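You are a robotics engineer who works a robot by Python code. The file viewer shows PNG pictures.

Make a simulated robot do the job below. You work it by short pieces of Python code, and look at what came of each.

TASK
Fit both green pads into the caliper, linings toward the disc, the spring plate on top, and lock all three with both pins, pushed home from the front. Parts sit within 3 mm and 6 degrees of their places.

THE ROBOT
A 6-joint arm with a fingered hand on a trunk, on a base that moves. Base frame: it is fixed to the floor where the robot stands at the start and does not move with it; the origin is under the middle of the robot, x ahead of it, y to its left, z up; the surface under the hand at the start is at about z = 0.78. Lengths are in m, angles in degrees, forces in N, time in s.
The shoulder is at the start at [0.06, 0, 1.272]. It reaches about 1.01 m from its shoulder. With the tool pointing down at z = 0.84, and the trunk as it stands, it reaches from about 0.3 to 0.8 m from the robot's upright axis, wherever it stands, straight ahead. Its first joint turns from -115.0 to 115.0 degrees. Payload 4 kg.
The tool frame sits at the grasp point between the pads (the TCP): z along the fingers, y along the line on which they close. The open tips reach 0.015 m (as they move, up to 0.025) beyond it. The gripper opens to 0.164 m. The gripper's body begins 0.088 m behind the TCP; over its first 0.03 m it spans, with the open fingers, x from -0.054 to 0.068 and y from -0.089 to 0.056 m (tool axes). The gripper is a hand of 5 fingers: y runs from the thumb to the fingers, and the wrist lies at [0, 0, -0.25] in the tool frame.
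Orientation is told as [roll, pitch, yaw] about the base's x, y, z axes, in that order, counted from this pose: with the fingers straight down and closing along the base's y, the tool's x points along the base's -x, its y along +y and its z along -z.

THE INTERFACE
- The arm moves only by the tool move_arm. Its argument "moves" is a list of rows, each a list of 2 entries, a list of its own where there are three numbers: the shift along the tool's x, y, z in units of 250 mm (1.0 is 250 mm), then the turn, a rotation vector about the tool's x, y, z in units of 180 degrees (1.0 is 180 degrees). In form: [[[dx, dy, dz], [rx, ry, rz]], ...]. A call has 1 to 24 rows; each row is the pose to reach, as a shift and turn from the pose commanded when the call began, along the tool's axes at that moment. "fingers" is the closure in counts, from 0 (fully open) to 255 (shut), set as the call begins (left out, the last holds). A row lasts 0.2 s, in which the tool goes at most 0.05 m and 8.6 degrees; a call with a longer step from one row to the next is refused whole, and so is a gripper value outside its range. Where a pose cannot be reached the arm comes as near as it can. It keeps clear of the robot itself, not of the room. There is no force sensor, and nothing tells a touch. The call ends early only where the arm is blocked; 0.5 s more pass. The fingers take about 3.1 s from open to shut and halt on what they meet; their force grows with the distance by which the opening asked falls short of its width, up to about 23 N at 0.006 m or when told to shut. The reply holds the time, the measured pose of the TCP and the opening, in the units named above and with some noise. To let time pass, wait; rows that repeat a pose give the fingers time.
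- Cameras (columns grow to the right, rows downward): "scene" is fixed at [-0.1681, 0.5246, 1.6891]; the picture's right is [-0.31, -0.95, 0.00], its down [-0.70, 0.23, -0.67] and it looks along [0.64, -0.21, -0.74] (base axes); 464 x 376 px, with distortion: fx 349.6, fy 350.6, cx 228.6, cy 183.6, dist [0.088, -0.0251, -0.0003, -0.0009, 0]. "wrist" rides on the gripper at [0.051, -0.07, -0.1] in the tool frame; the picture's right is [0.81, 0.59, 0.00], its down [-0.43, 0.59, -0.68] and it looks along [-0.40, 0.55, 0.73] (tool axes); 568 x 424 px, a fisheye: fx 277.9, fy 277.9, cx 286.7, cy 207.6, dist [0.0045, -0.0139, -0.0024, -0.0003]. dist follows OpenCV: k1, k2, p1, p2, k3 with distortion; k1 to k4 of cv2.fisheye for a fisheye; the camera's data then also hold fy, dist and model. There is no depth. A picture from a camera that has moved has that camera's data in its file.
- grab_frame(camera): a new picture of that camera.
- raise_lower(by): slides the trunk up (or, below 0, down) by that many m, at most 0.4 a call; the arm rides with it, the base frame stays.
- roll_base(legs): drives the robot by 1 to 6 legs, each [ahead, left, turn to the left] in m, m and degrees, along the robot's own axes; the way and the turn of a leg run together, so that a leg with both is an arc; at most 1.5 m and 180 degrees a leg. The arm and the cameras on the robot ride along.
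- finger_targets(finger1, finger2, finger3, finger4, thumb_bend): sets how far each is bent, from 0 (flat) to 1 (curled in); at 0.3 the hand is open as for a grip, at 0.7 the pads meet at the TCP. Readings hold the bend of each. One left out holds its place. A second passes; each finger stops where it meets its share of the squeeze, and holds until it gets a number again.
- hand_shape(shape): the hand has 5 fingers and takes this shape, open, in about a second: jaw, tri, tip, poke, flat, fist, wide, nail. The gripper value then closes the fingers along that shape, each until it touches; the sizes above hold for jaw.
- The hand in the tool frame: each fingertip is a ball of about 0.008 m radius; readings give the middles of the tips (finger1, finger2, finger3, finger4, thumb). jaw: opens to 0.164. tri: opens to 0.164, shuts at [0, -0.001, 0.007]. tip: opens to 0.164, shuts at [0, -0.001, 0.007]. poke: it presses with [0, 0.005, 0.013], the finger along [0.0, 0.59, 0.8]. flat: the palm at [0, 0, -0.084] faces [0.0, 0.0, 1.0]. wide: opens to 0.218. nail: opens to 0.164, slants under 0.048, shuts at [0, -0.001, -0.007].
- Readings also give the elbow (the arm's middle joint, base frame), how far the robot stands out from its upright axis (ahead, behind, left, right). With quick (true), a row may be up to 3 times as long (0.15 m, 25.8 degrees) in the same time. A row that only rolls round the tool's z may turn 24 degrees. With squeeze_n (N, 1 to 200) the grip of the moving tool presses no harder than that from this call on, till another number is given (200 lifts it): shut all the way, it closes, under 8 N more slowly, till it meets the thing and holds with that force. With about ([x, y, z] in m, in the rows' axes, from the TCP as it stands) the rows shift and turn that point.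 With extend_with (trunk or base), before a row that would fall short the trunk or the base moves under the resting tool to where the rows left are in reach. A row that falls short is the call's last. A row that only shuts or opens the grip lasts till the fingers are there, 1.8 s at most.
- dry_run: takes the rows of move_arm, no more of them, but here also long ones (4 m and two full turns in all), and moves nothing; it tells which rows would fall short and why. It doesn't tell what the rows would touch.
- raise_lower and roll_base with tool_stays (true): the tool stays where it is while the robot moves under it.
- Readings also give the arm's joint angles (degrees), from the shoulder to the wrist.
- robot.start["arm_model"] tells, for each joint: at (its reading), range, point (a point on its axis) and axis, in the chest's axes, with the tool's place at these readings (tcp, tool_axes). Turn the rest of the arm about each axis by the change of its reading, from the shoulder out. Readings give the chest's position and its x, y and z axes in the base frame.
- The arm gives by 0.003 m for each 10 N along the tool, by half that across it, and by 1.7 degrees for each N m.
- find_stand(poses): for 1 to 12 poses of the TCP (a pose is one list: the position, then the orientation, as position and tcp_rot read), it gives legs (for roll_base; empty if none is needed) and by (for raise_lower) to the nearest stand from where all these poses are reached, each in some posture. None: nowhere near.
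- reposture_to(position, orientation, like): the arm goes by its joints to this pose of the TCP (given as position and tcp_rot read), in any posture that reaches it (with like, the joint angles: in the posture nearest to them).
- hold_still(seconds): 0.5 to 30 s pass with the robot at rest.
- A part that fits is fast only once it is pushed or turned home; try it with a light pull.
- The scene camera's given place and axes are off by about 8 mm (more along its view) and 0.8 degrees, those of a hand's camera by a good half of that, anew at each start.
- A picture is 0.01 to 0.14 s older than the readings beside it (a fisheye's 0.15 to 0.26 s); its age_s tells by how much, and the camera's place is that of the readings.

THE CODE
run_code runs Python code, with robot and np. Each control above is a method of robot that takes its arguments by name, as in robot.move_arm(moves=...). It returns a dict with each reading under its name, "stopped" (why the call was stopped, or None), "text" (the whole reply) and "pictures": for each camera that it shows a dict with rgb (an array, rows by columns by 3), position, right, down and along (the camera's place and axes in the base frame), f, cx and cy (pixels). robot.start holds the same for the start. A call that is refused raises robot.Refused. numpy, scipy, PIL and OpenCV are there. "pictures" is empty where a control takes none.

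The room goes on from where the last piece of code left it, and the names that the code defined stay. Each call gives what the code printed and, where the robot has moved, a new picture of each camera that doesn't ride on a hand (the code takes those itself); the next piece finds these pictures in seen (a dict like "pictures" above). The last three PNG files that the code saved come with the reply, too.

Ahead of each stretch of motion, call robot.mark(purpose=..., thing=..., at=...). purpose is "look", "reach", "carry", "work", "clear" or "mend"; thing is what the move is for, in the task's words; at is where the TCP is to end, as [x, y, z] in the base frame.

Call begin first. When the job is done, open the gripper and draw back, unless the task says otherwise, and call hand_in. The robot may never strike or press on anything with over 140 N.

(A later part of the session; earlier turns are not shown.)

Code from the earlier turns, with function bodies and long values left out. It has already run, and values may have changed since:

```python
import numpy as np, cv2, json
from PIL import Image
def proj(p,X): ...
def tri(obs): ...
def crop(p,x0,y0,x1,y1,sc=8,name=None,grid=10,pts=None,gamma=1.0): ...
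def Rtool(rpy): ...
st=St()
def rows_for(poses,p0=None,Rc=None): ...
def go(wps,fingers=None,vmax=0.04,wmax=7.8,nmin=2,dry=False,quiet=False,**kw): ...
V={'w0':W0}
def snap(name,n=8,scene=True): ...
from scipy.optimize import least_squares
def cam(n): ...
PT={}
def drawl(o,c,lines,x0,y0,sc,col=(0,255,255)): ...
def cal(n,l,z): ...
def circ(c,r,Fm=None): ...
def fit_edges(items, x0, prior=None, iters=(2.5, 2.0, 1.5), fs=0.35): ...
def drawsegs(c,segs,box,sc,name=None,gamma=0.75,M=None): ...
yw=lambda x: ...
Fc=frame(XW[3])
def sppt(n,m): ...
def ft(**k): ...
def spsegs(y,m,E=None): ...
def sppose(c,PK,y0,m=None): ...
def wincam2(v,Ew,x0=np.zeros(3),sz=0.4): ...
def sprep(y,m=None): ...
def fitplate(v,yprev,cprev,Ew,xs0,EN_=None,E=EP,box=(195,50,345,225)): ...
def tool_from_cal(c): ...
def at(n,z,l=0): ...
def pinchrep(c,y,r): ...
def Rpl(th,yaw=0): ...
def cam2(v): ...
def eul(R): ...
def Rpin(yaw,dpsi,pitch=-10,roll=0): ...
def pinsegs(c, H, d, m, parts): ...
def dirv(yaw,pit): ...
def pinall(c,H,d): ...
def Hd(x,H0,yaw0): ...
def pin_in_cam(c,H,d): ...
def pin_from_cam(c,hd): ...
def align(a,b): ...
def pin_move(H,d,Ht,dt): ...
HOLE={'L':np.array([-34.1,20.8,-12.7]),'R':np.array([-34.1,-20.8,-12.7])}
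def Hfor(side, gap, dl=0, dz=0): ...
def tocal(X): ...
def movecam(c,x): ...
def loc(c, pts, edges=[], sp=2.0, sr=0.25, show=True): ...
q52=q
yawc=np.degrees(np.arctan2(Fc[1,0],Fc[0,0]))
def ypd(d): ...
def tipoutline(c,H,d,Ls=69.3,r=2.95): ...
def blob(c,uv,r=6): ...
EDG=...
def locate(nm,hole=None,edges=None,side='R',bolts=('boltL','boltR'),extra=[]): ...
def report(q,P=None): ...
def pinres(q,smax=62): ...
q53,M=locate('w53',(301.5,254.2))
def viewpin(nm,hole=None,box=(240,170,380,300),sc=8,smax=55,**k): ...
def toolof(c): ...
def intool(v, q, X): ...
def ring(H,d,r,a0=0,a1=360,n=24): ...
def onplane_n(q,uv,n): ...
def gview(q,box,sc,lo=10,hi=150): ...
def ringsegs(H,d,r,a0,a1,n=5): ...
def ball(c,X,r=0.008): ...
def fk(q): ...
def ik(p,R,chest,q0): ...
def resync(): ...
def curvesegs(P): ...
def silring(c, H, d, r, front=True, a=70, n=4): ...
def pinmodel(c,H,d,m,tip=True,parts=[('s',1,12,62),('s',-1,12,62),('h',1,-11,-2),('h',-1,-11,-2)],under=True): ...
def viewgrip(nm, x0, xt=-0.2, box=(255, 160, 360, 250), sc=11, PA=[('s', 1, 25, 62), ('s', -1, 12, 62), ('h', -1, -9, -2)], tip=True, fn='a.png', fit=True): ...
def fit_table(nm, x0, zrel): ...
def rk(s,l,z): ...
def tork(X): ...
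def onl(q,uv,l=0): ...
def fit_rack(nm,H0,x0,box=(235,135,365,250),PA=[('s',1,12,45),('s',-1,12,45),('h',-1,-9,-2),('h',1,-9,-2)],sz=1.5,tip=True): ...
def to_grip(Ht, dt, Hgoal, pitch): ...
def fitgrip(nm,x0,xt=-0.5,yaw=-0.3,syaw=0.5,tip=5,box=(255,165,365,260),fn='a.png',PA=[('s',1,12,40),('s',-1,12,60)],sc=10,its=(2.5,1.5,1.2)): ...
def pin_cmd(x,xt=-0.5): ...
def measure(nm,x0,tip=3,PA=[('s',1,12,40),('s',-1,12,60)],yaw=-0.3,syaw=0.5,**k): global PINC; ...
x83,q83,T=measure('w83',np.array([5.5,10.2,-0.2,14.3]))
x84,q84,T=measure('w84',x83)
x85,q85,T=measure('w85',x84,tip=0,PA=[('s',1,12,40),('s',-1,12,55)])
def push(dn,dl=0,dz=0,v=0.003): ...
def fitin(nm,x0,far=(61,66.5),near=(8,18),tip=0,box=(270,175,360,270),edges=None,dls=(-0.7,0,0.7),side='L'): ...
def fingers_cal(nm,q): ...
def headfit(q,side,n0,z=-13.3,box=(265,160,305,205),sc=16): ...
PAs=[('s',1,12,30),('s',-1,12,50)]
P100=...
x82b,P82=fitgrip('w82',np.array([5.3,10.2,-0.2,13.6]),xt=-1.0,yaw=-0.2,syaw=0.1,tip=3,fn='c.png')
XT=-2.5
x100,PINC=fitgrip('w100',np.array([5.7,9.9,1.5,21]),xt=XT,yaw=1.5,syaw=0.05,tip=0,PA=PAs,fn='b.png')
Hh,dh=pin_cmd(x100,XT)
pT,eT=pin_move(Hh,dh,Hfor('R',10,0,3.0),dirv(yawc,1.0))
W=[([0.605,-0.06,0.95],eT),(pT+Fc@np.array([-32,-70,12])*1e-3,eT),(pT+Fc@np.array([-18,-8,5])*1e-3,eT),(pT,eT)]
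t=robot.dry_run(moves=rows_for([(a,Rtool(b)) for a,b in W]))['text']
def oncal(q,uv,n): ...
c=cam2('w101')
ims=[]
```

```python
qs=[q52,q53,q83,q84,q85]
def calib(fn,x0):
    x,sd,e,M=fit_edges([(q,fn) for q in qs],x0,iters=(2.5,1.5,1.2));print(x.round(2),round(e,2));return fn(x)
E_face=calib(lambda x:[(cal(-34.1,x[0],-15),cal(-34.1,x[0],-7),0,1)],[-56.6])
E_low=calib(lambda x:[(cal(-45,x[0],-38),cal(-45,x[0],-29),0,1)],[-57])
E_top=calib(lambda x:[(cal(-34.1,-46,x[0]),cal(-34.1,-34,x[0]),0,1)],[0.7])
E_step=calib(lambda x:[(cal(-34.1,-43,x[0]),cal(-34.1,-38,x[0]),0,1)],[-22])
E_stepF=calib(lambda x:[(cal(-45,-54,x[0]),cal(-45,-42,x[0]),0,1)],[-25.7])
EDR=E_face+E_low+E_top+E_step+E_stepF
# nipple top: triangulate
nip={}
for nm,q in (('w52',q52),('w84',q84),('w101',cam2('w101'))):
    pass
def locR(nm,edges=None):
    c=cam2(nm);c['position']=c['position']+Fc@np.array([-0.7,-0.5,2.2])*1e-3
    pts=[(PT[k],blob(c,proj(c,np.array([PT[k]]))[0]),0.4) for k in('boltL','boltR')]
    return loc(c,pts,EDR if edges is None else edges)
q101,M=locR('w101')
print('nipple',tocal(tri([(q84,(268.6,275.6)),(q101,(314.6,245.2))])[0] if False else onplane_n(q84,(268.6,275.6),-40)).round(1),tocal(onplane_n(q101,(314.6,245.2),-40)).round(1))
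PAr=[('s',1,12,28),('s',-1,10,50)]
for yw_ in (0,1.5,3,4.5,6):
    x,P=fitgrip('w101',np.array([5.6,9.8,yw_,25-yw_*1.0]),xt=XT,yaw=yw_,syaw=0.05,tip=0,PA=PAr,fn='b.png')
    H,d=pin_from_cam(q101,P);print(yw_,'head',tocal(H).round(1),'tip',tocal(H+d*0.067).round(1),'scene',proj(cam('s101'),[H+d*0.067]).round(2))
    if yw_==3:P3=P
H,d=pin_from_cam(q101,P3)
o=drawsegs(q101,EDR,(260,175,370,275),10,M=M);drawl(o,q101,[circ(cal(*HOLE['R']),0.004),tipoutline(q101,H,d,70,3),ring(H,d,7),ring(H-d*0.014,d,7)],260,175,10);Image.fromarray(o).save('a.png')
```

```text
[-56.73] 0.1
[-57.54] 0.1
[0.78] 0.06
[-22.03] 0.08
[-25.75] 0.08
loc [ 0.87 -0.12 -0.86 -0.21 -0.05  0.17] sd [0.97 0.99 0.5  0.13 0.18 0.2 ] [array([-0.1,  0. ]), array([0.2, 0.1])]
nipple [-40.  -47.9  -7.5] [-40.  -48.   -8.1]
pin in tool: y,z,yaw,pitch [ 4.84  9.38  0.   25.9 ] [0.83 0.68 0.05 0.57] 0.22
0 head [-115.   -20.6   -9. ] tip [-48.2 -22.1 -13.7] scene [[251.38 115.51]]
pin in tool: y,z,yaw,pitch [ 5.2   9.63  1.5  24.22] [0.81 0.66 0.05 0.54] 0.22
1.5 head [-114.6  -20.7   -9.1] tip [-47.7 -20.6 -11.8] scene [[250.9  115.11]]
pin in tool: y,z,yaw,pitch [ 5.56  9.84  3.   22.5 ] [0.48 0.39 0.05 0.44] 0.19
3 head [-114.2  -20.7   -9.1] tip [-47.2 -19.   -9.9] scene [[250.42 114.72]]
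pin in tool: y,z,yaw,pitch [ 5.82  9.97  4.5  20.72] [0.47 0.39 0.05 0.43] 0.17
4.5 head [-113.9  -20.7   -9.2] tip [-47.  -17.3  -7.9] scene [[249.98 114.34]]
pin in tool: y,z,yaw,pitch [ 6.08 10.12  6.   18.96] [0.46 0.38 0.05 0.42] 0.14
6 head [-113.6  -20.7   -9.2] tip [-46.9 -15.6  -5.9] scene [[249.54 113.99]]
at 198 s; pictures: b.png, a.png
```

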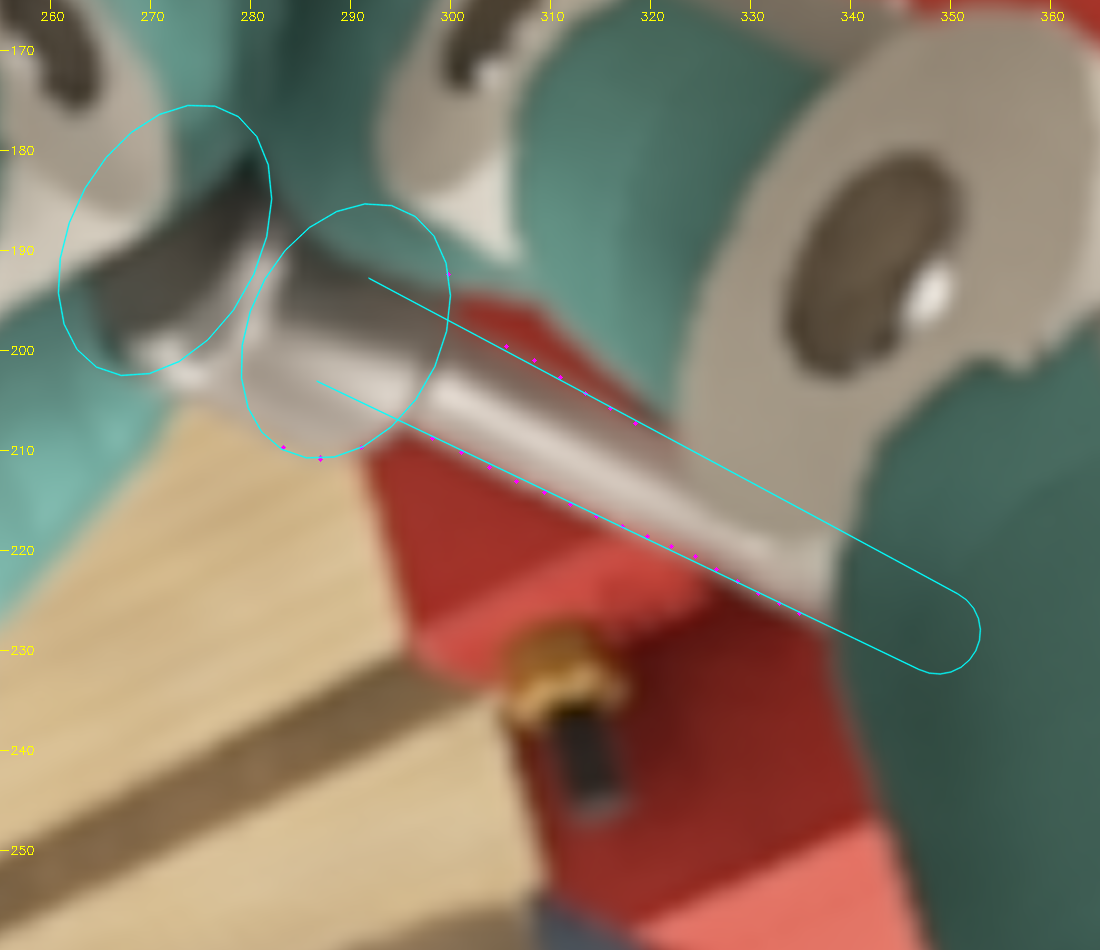

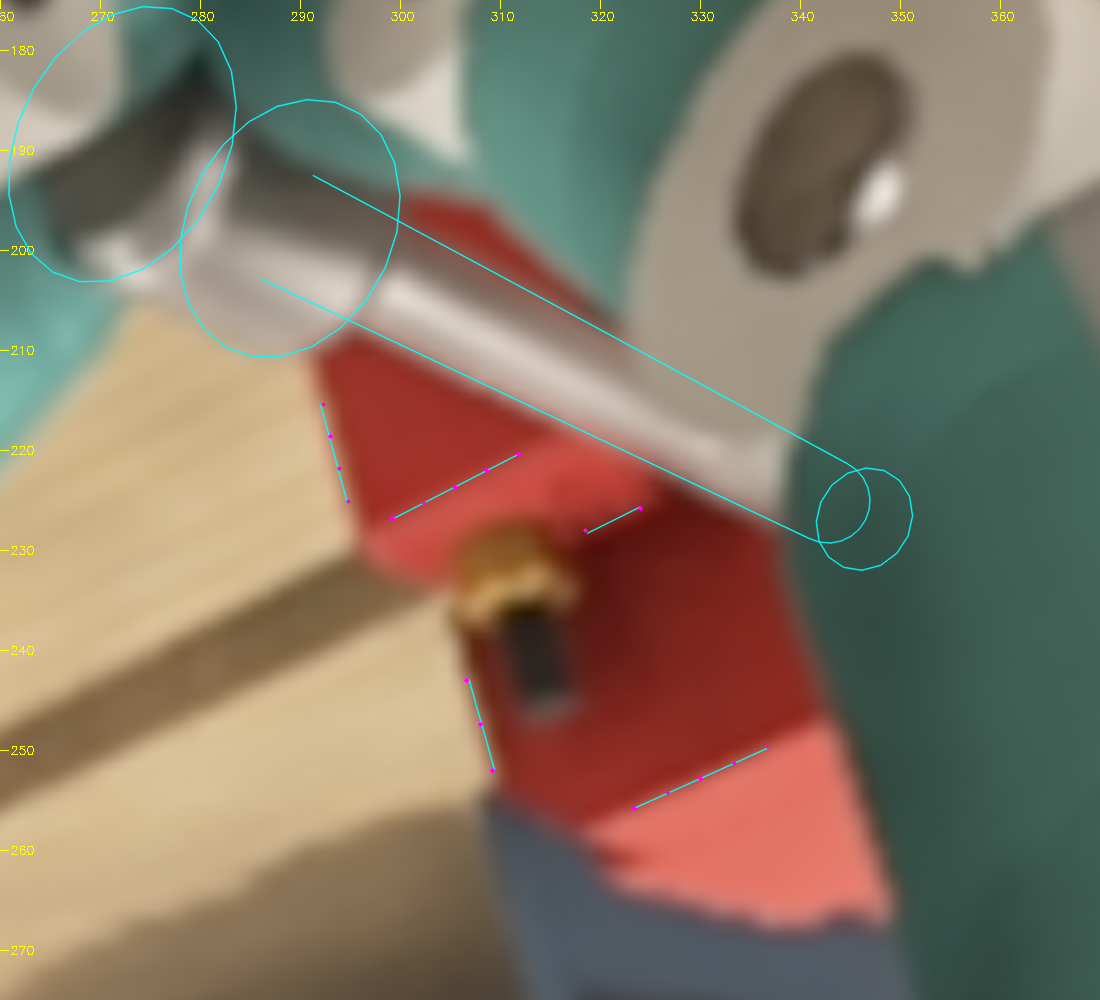

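```python
from scipy.ndimage import gaussian_filter
def scene_tip(nm,bg,T,H,L=6.0,ch=1,show=None):
    cs=cam(nm);u=proj(cs,[cal(*T),cal(*H)]);e=u[1]-u[0];e/=np.linalg.norm(e)
    im=cs['rgb'][...,ch];B=cam(bg)['rgb'][...,ch]
    x0,y0=int(u[0][0])-6,int(u[0][1])-6;N=16;ss=8
    yy,xx=np.mgrid[y0:y0+N,x0:x0+N];gy,gx=np.mgrid[0:N*ss,0:N*ss];gx=x0+(gx+0.5)/ss-0.5;gy=y0+(gy+0.5)/ss-0.5
    I=im[y0:y0+N,x0:x0+N];Bg=B[y0:y0+N,x0:x0+N]
    a=(xx-u[0][0])*e[0]+(yy-u[0][1])*e[1];b=-(xx-u[0][0])*e[1]+(yy-u[0][1])*e[0];m=(a>-4)&(a<L)&(abs(b)<2.6)
    def model(x):
        ang=np.arctan2(e[1],e[0])+x[2];ee=np.array([np.cos(ang),np.sin(ang)]);A=(gx-x[0])*ee[0]+(gy-x[1])*ee[1];Bn=-(gx-x[0])*ee[1]+(gy-x[1])*ee[0]
        D=np.hypot(np.minimum(A,0),Bn);cov=np.clip((0.93-D)*ss+0.5,0,1)
        al=gaussian_filter(cov,abs(x[4])*ss).reshape(N,ss,N,ss).mean((1,3));aa=np.maximum((xx-x[0])*ee[0]+(yy-x[1])*ee[1],0)
        return al*(x[3]+x[6]*aa)+(1-al)*Bg*x[5]
    s=least_squares(lambda x:np.r_[(model(x)-I)[m],x[2]*200],[u[0][0],u[0][1],0,I[m].max(),0.35,1,0],x_scale=[1,1,.1,50,.3,.3,5],diff_step=None,loss='soft_l1',f_scale=8,method='trf',jac='3-point')
    x=s.x;dlt=x[:2]-u[0];print(nm,'tip px',x[:2].round(2),'along toward tip %.2f normal %.2f'%(-dlt@e,-dlt[0]*e[1]+dlt[1]*e[0]),'I',x[3].round(0),'rms',np.sqrt(np.mean(s.fun**2)).round(1))
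    return -dlt@e
scene_tip('s52','s58',(-62.4,19.7,-13.5),(-129,19.7,-11.5))
scene_tip('s53','s58',(-39.7,18.2,-15.5),(-106.5,18.5,-15.6))
scene_tip('s83','s58',(-47.4,21.1,-10.4),(-114.4,20.5,-10.6))
scene_tip('s84','s58',(-41.3,21,-11.2),(-108.3,20.4,-11.3))
scene_tip('s101','s96',(-46.9,-15.6,-5.9),(-113.6,-20.7,-9.2))
```

```text
s52 tip px [243.49 122.2 ] along toward tip -0.02 normal -0.40 I 54.0 rms 8.2
s53 tip px [239.55 118.73] along toward tip 0.18 normal -0.39 I 72.0 rms 10.0
s83 tip px [240.3  119.05] along toward tip 0.07 normal -0.40 I 67.0 rms 6.6
s84 tip px [239.01 118.12] along toward tip 0.31 normal -0.36 I 77.0 rms 7.3
s101 tip px [249.5  113.22] along toward tip 0.51 normal -0.59 I 130.0 rms 11.8
at 198 s; pictures: none, as the robot has not moved
```

```python
import inspect
snap('102',6,True)
q102,M=locR('w102')
print(PAr)
x,P=fitgrip('w102',x0=np.array([6.1,10.1,7,18.3]),xt=-2.5,yaw=7,syaw=0.5,tip=0,PA=PAr,fn='a.png')
H,d=pin_from_cam(q102,P);print(tocal(H).round(1),tocal(H+d*0.067).round(1))
scene_tip('s102','s96',tocal(H+d*0.067),tocal(H))
Image.fromarray(np.clip(V['w102']['rgb'],0,255).astype(np.uint8)).resize((1136,848),Image.BICUBIC).save('b.png')
```

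```text
loc [ 0.85 -0.11 -0.87 -0.21 -0.05  0.16] sd [0.97 0.99 0.5  0.13 0.18 0.2 ] [array([-0.1,  0. ]), array([0.2, 0.1])]
[('s', 1, 12, 28), ('s', -1, 10, 50)]
pin in tool: y,z,yaw,pitch [ 6.57 10.41  6.98 17.64] [0.48 0.38 0.49 0.73] 0.17
[-113.1  -20.7   -9.3] [-46.5 -14.5  -4.5]
s102 tip px [249.51 113.21] along toward tip 0.06 normal -0.57 I 130.0 rms 11.6
at 198 s; pictures: a.png, b.png
```

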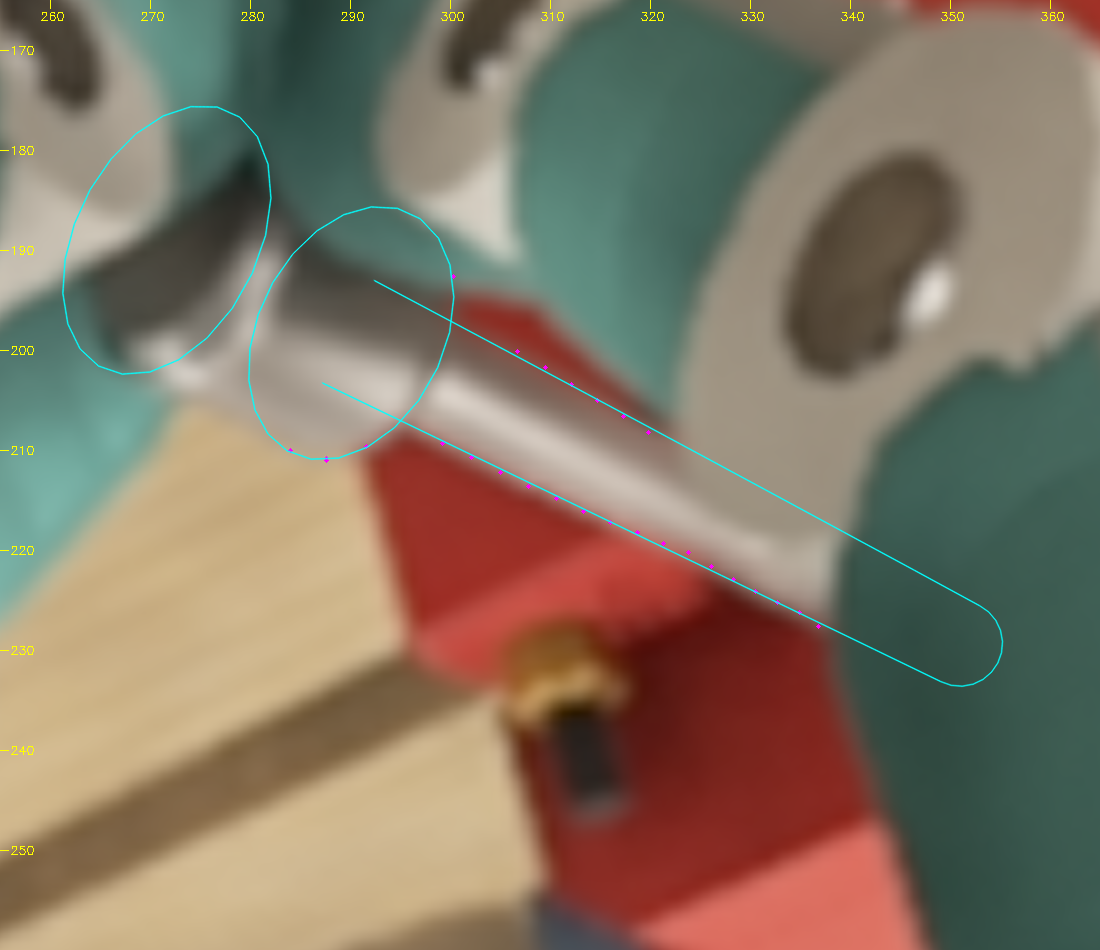

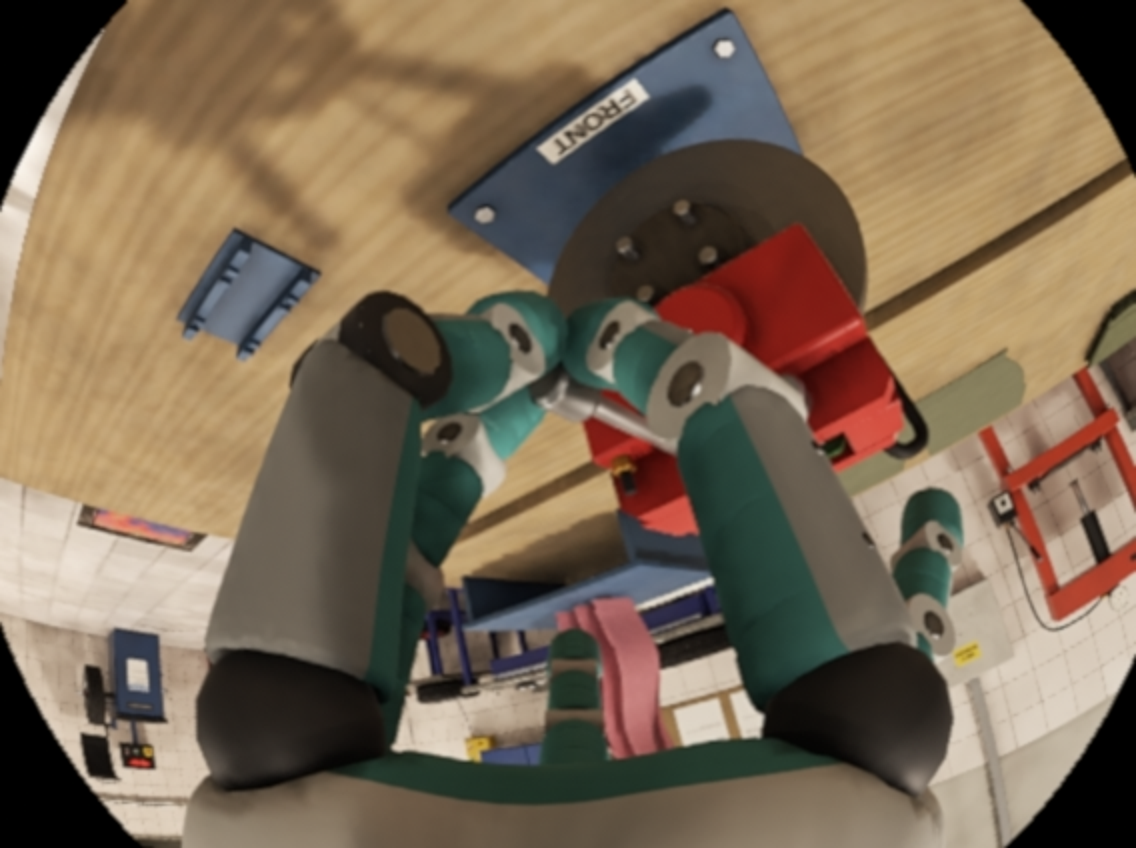

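```python
Ht=Hfor('R',6,0.2,1.0);dt=Fc[:,0]
p1,rpy1=pin_move(H,d,Ht,dt);print(p1,rpy1,(Fc.T@(p1-st.p)*1000).round(1))
print(st.r['fingertips'])
R1=Rtool(rpy1);off=q102['position']-cam('w102')['position'];print(off*1000)
for adv in (0,50):
    print([tocal(p1+off+Fc[:,0]*adv*1e-3+R1@np.array(t)).round(1) for t in st.r['fingertips']])
go([(p1,rpy1)],dry=True)
print(st.r['joints'] if 'joints' in st.r else st.r.keys())
```

```text
[0.60286517 0.16043114 1.00182564] [ 17.83797818  -0.19758261 -81.5609983 ] [ 3.8  1.  -1.7]
[[0.0095, -0.0046, 0.0081], [0.0691, 0.0944, -0.0101], [-0.0699, 0.0946, -0.0096], [-0.0153, -0.0035, 0.0107], [-0.0004, -0.0169, 0.0068]]
[0.24449275 1.1993371  0.13073115]
[array([-119.3,   -6.4,  -13.4]), array([-24.3,  42.6,  34. ]), array([-40.2, -95.5,  34.1]), array([-120.4,  -31.3,  -15.5]), array([-132.5,  -14.8,  -15.9])]
[array([-69.3,  -6.4, -13.4]), array([25.7, 42.6, 34. ]), array([  9.8, -95.5,  34.1]), array([-70.4, -31.3, -15.5]), array([-82.5, -14.8, -15.9])]
every row is in reach
fingertips at the last pose, as now bent (base frame): [[0.6, 0.169, 0.993], [0.678, 0.239, 1.04], [0.699, 0.103, 1.04], [0.605, 0.144, 0.99], [0.589, 0.157, 0.99]]
dict_keys(['stopped', 'text', 't', 'position', 'tcp_rot', 'grip_width', 'shape', 'bend', 'fingertips', 'joint angles', 'elbow', "joints allow a turn about the tool's z of", 'trunk travel left (down, up)', 'robot x, y, heading', 'stands out', 'chest position', 'chest axes', 'pictures'])
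at 198 s; pictures: scene
```

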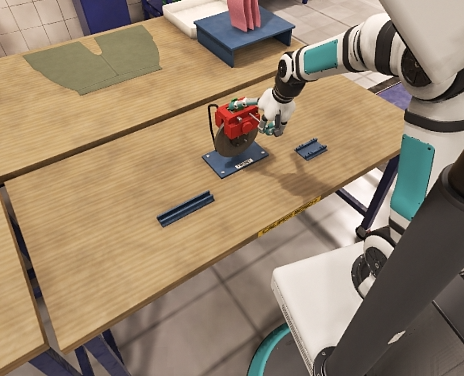

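```python
robot.mark(purpose='carry',thing='pin',at=[float(v) for v in p1])
r=go([(p1,rpy1)],vmax=0.003,wmax=1.5)
snap('103',6,True)
q103,M=locR('w103')
x,P=fitgrip('w103',x0=np.array([6.5,10.4,7,17.7]),xt=-2.5,yaw=7,syaw=0.5,tip=0,PA=PAr,fn='a.png')
H,d=pin_from_cam(q103,P);print(tocal(H).round(1),tocal(H+d*0.067).round(1))
scene_tip('s103','s96',tocal(H+d*0.067),tocal(H))
cs=cam('s103');box=(225,95,285,140);o=crop(cs,*box,18,grid=5)
drawl(o,cs,[tipoutline(cs,H,d,70,3),circ(cal(*HOLE['R']),0.0045),circ(cal(*HOLE['L']),0.007)],box[0],box[1],18);Image.fromarray(o).save('b.png')
crop(cs,*box,18,name='c.png',grid=5);
```

```text
{'t': 199.3, 'position': [0.6036, 0.1576, 1.0012], 'tcp_rot': [17.8, 0.0, -81.7], 'grip_width': 0.0009, 'stopped': None, 'joint angles': [-4.6, 11.4, 0.0, 112.0, 1.9, 38.7, -5.0], 'chest position': [0.001, 0.1095, 1.0921]}
meas-cmd mm [ 0.7 -2.8 -0.6]
loc [-1.34 -1.12 -0.1  -0.16  0.13  0.16] sd [1.03 1.07 0.49 0.15 0.19 0.22] [array([-0.3, -0.1]), array([ 0.3, -0. ])]
pin in tool: y,z,yaw,pitch [ 6.87 11.02  6.99 16.99] [0.59 0.46 0.49 0.75] 0.17
[-110.7  -22.1  -12.3] [-43.7 -22.  -11.5]
s103 tip px [250.56 113.96] along toward tip 0.16 normal -0.24 I 87.0 rms 10.5
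at 199 s; pictures: scene, a.png, b.png, c.png
```

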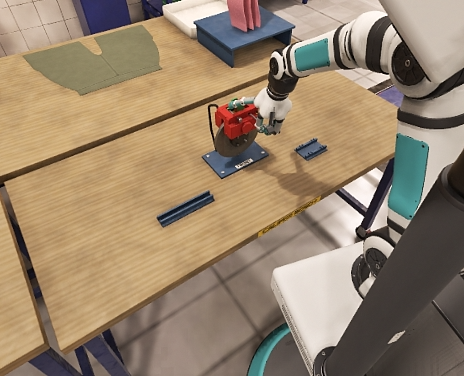

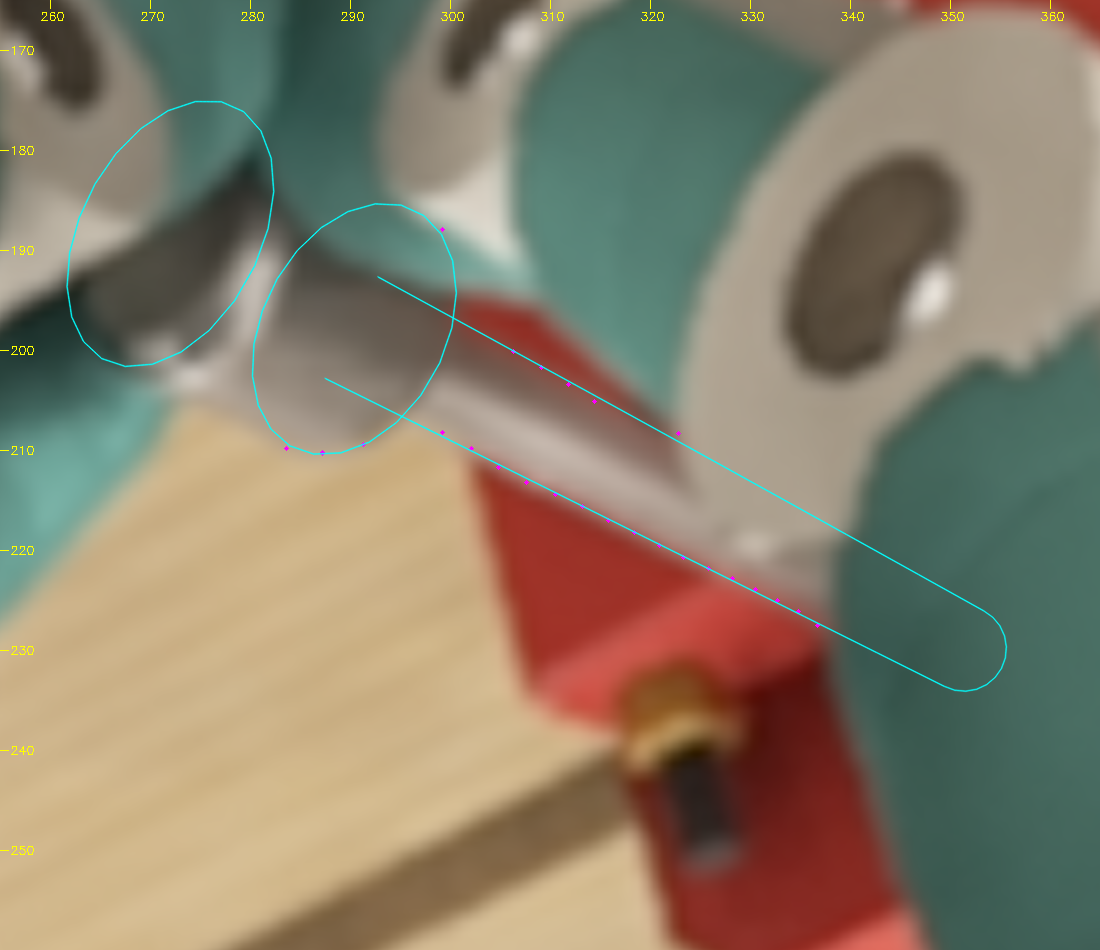

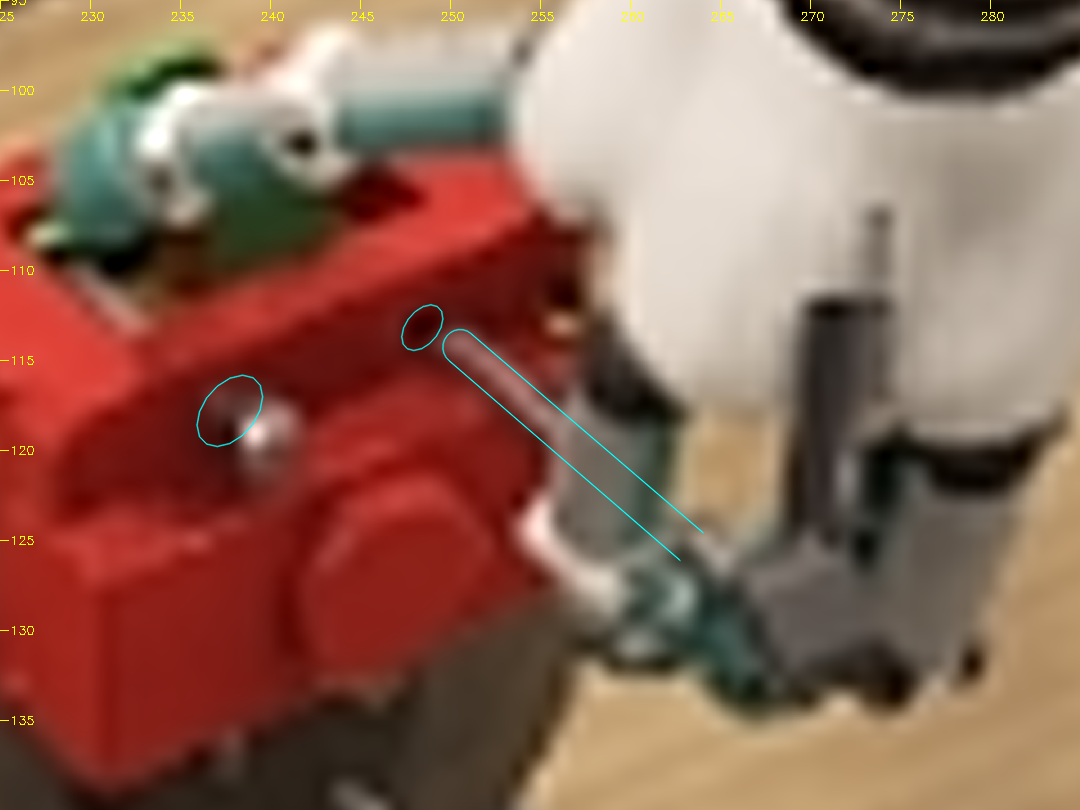

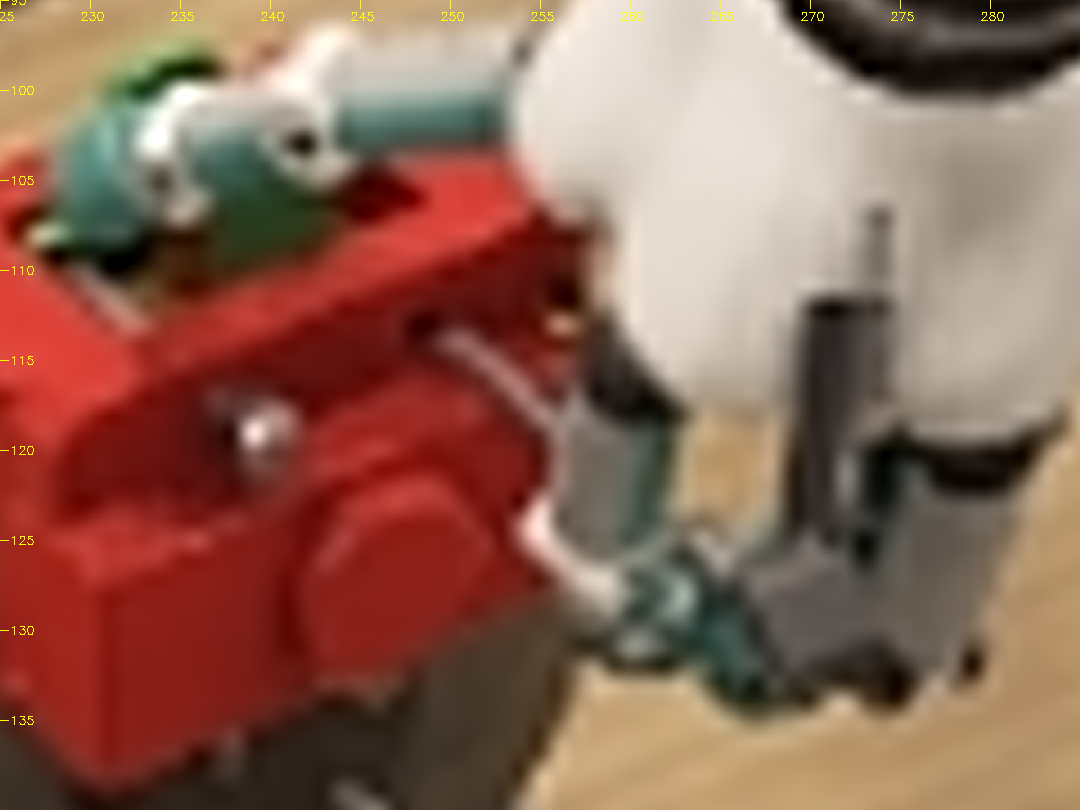

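```python
pp,RR=toolof(V['w103']);print((Fc.T@(pp-st.p)*1000).round(1))
r=push(4.3,1.3,-0.5,v=0.002)
snap('104',6,True)
q104,M=locR('w104')
x,P=fitgrip('w104',x0=np.array([6.5,10.4,7,17.7]),xt=-2.5,yaw=7,syaw=0.5,tip=0,PA=PAr,fn='a.png')
H,d=pin_from_cam(q104,P);print(tocal(H).round(1),tocal(H+d*0.067).round(1))
scene_tip('s104','s96',tocal(H+d*0.067),tocal(H))
cs=cam('s104');box=(235,102,270,128);o=crop(cs,*box,24,grid=5)
drawl(o,cs,[tipoutline(cs,H,d,70,3),circ(cal(*HOLE['R']),0.0045),circ(cal(*HOLE['L']),0.007)],box[0],box[1],24);Image.fromarray(np.vstack([o,crop(cs,*box,24,grid=5)])).save('b.png')
pp,RR=toolof(V['w104']);print((Fc.T@(pp-st.p)*1000).round(1))
```

```text
[ 0.5 -1.4 -0.4]
200.4 meas-cmd (n,l,z) [-2.2 -1.8 -1.3] [17.9, 0.1, -81.6] None [[0.0095, -0.0046, 0.0081], [-0.0153, -0.0035, 0.0107], [-0.0004, -0.0169, 0.0068]]
loc [ 0.66 -0.23  0.29 -0.13  0.04  0.22] sd [0.91 0.99 0.44 0.13 0.17 0.21] [array([-0.2, -0.1]), array([0.2, 0. ])]
pin in tool: y,z,yaw,pitch [ 5.83 10.13  6.99 17.67] [0.47 0.37 0.49 0.72] 0.1
[-107.9  -20.7  -12.3] [-40.9 -20.6 -12.4]
s104 tip px [249.76 113.8 ] along toward tip 0.15 normal -0.37 I 82.0 rms 9.8
[-1.9 -2.5 -0.9]
at 200 s; pictures: scene, a.png, b.png
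```

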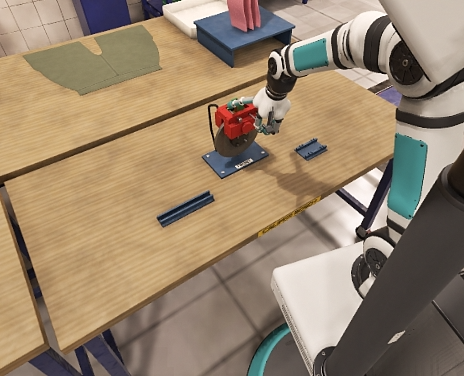

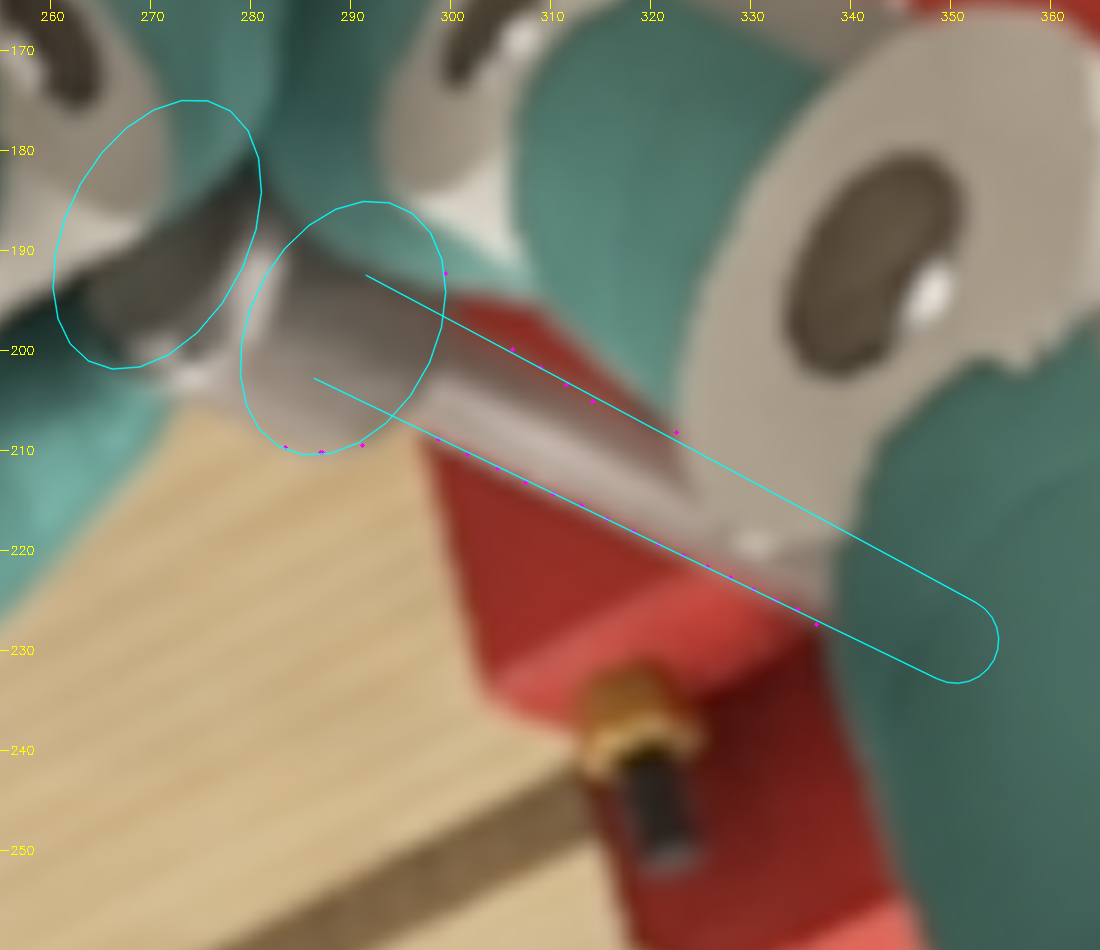

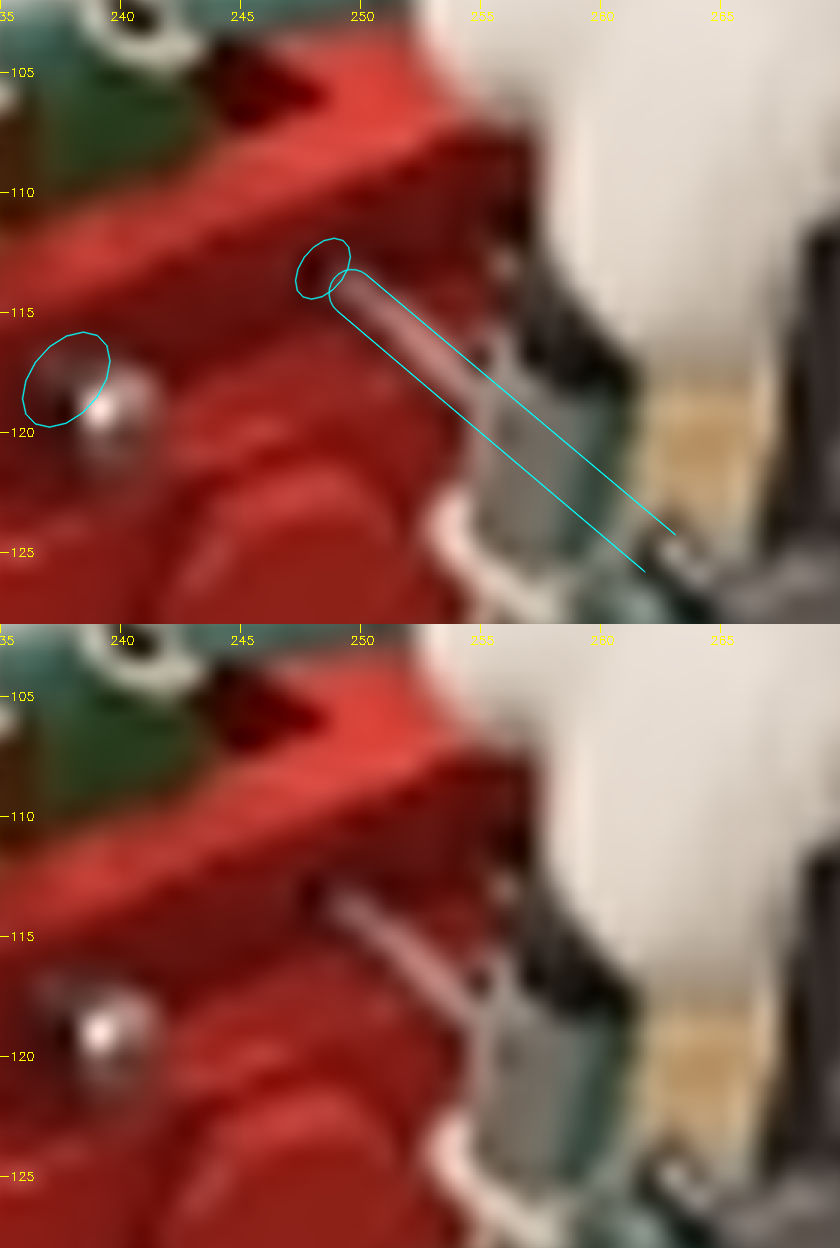

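```python
robot.mark(purpose='work',thing='pin',at=[float(v) for v in st.p+Fc[:,0]*0.0065])
r=push(6.5,0,0,v=0.002)
def chk(k,show_scene=True):
    snap(k,6,True)
    q,M=locR('w'+k)
    x,P=fitgrip('w'+k,x0=np.array([6.0,10.2,7,17.7]),xt=-2.5,yaw=7,syaw=0.5,tip=0,PA=PAr,fn='a.png')
    H,d=pin_from_cam(q,P);print('head',tocal(H).round(1),'tip',tocal(H+d*0.067).round(1))
    cs=cam('s'+k);box=(235,102,270,128);o=crop(cs,*box,24,grid=5)
    drawl(o,cs,[tipoutline(cs,H,d,70,3),circ(cal(*HOLE['R']),0.0045),circ(cal(*HOLE['L']),0.007)],box[0],box[1],24);Image.fromarray(np.vstack([o,crop(cs,*box,24,grid=5)])).save('b.png')
    pp,RR=toolof(V['w'+k]);print('meas-cmd',(Fc.T@(pp-st.p)*1000).round(1))
    return q,H,d
q105,H,d=chk('105')
```

```text
201.5 meas-cmd (n,l,z) [-1.3 -1.5  0.4] [17.9, 0.1, -81.6] None [[0.0095, -0.0046, 0.0081], [-0.0153, -0.0035, 0.0107], [-0.0004, -0.0169, 0.0068]]
loc [-0.87 -0.24  0.81 -0.2   0.16  0.13] sd [0.98 0.93 0.44 0.14 0.18 0.19] [array([-0.1, -0.1]), array([0., 0.])]
pin in tool: y,z,yaw,pitch [ 5.94 10.16  7.03 18.43] [0.49 0.41 0.5  0.76] 0.17
head [-101.5  -20.6  -11.8] tip [-34.6 -20.5 -12.7]
meas-cmd [-0.4 -2.2 -0.8]
at 202 s; pictures: scene, a.png, b.png
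```

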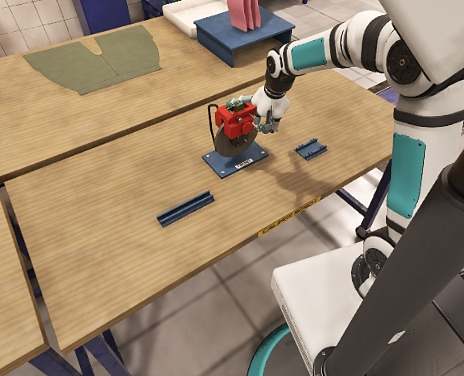

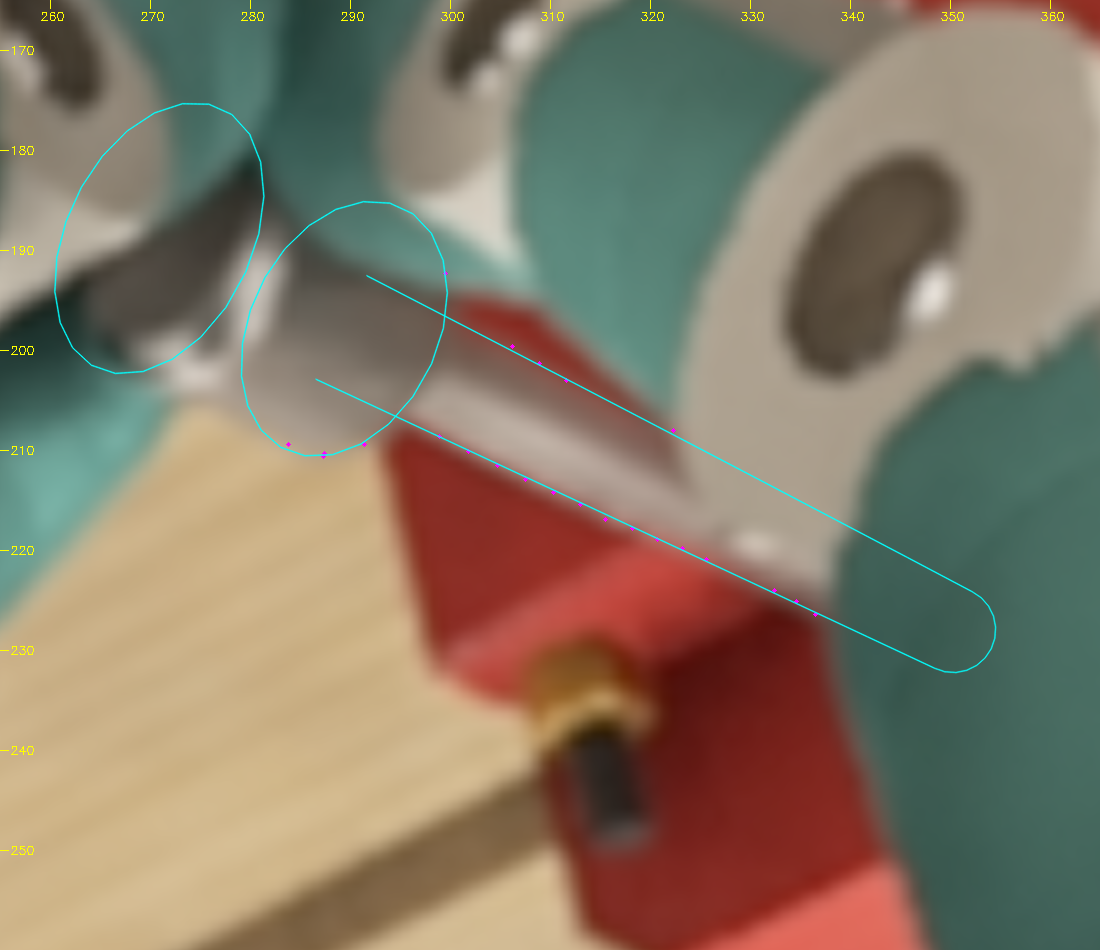

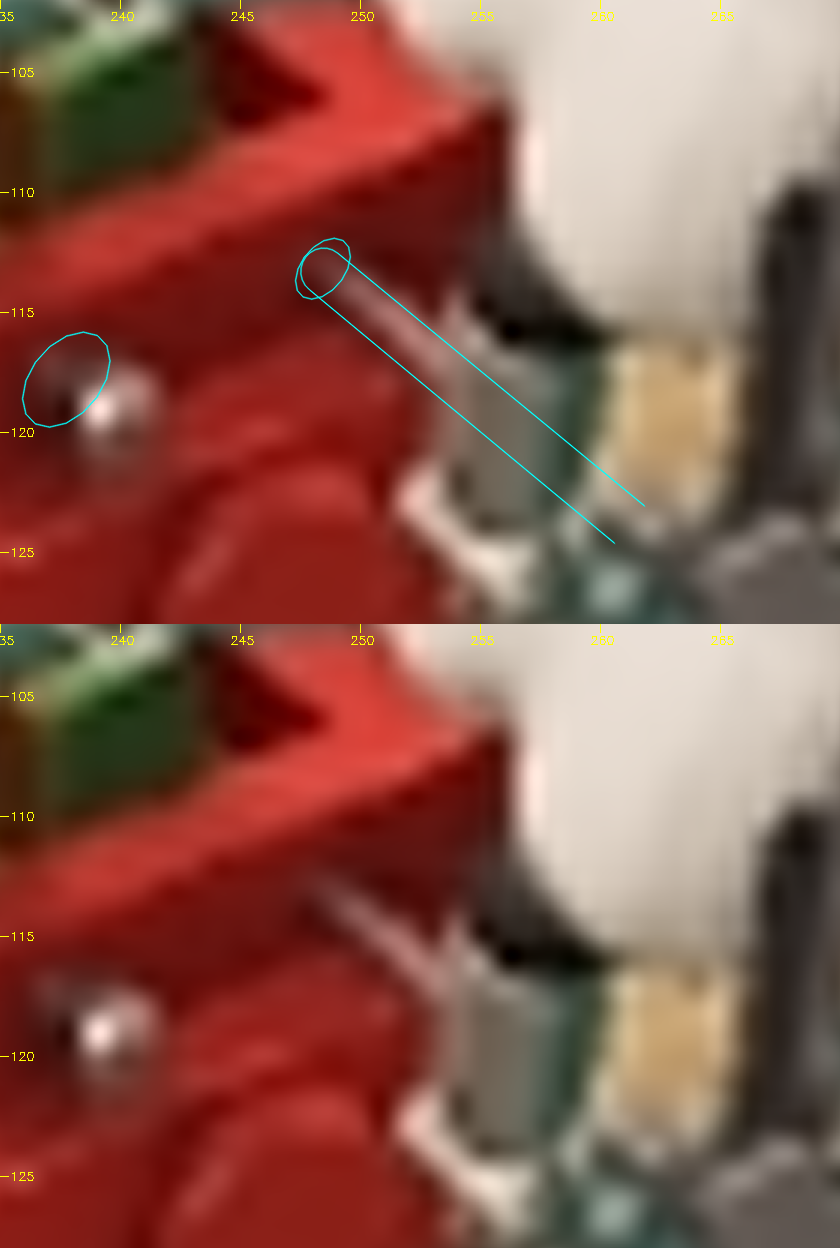

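```python
robot.mark(purpose='work',thing='pin',at=[float(v) for v in st.p+Fc[:,0]*0.02])
r=push(20,0,-0.7,v=0.003)
q106,H,d=chk('106')
```

```text
203.5 meas-cmd (n,l,z) [-0.3 -1.7 -0.5] [17.9, 0.1, -81.6] None [[0.0095, -0.0046, 0.0081], [-0.0153, -0.0035, 0.0107], [-0.0004, -0.0169, 0.0068]]
loc [ 0.25 -1.18 -1.06 -0.19  0.12  0.18] sd [0.87 0.94 0.37 0.14 0.17 0.2 ] [array([-0.2, -0.1]), array([0.1, 0.1])]
pin in tool: y,z,yaw,pitch [ 7.13 10.78  7.03 17.03] [0.7  0.55 0.5  0.78] 0.15
head [-79.4 -20.2 -13.6] tip [-12.4 -20.2 -13. ]
meas-cmd [-0.8 -0.8  0.1]
at 204 s; pictures: scene, a.png, b.png
```

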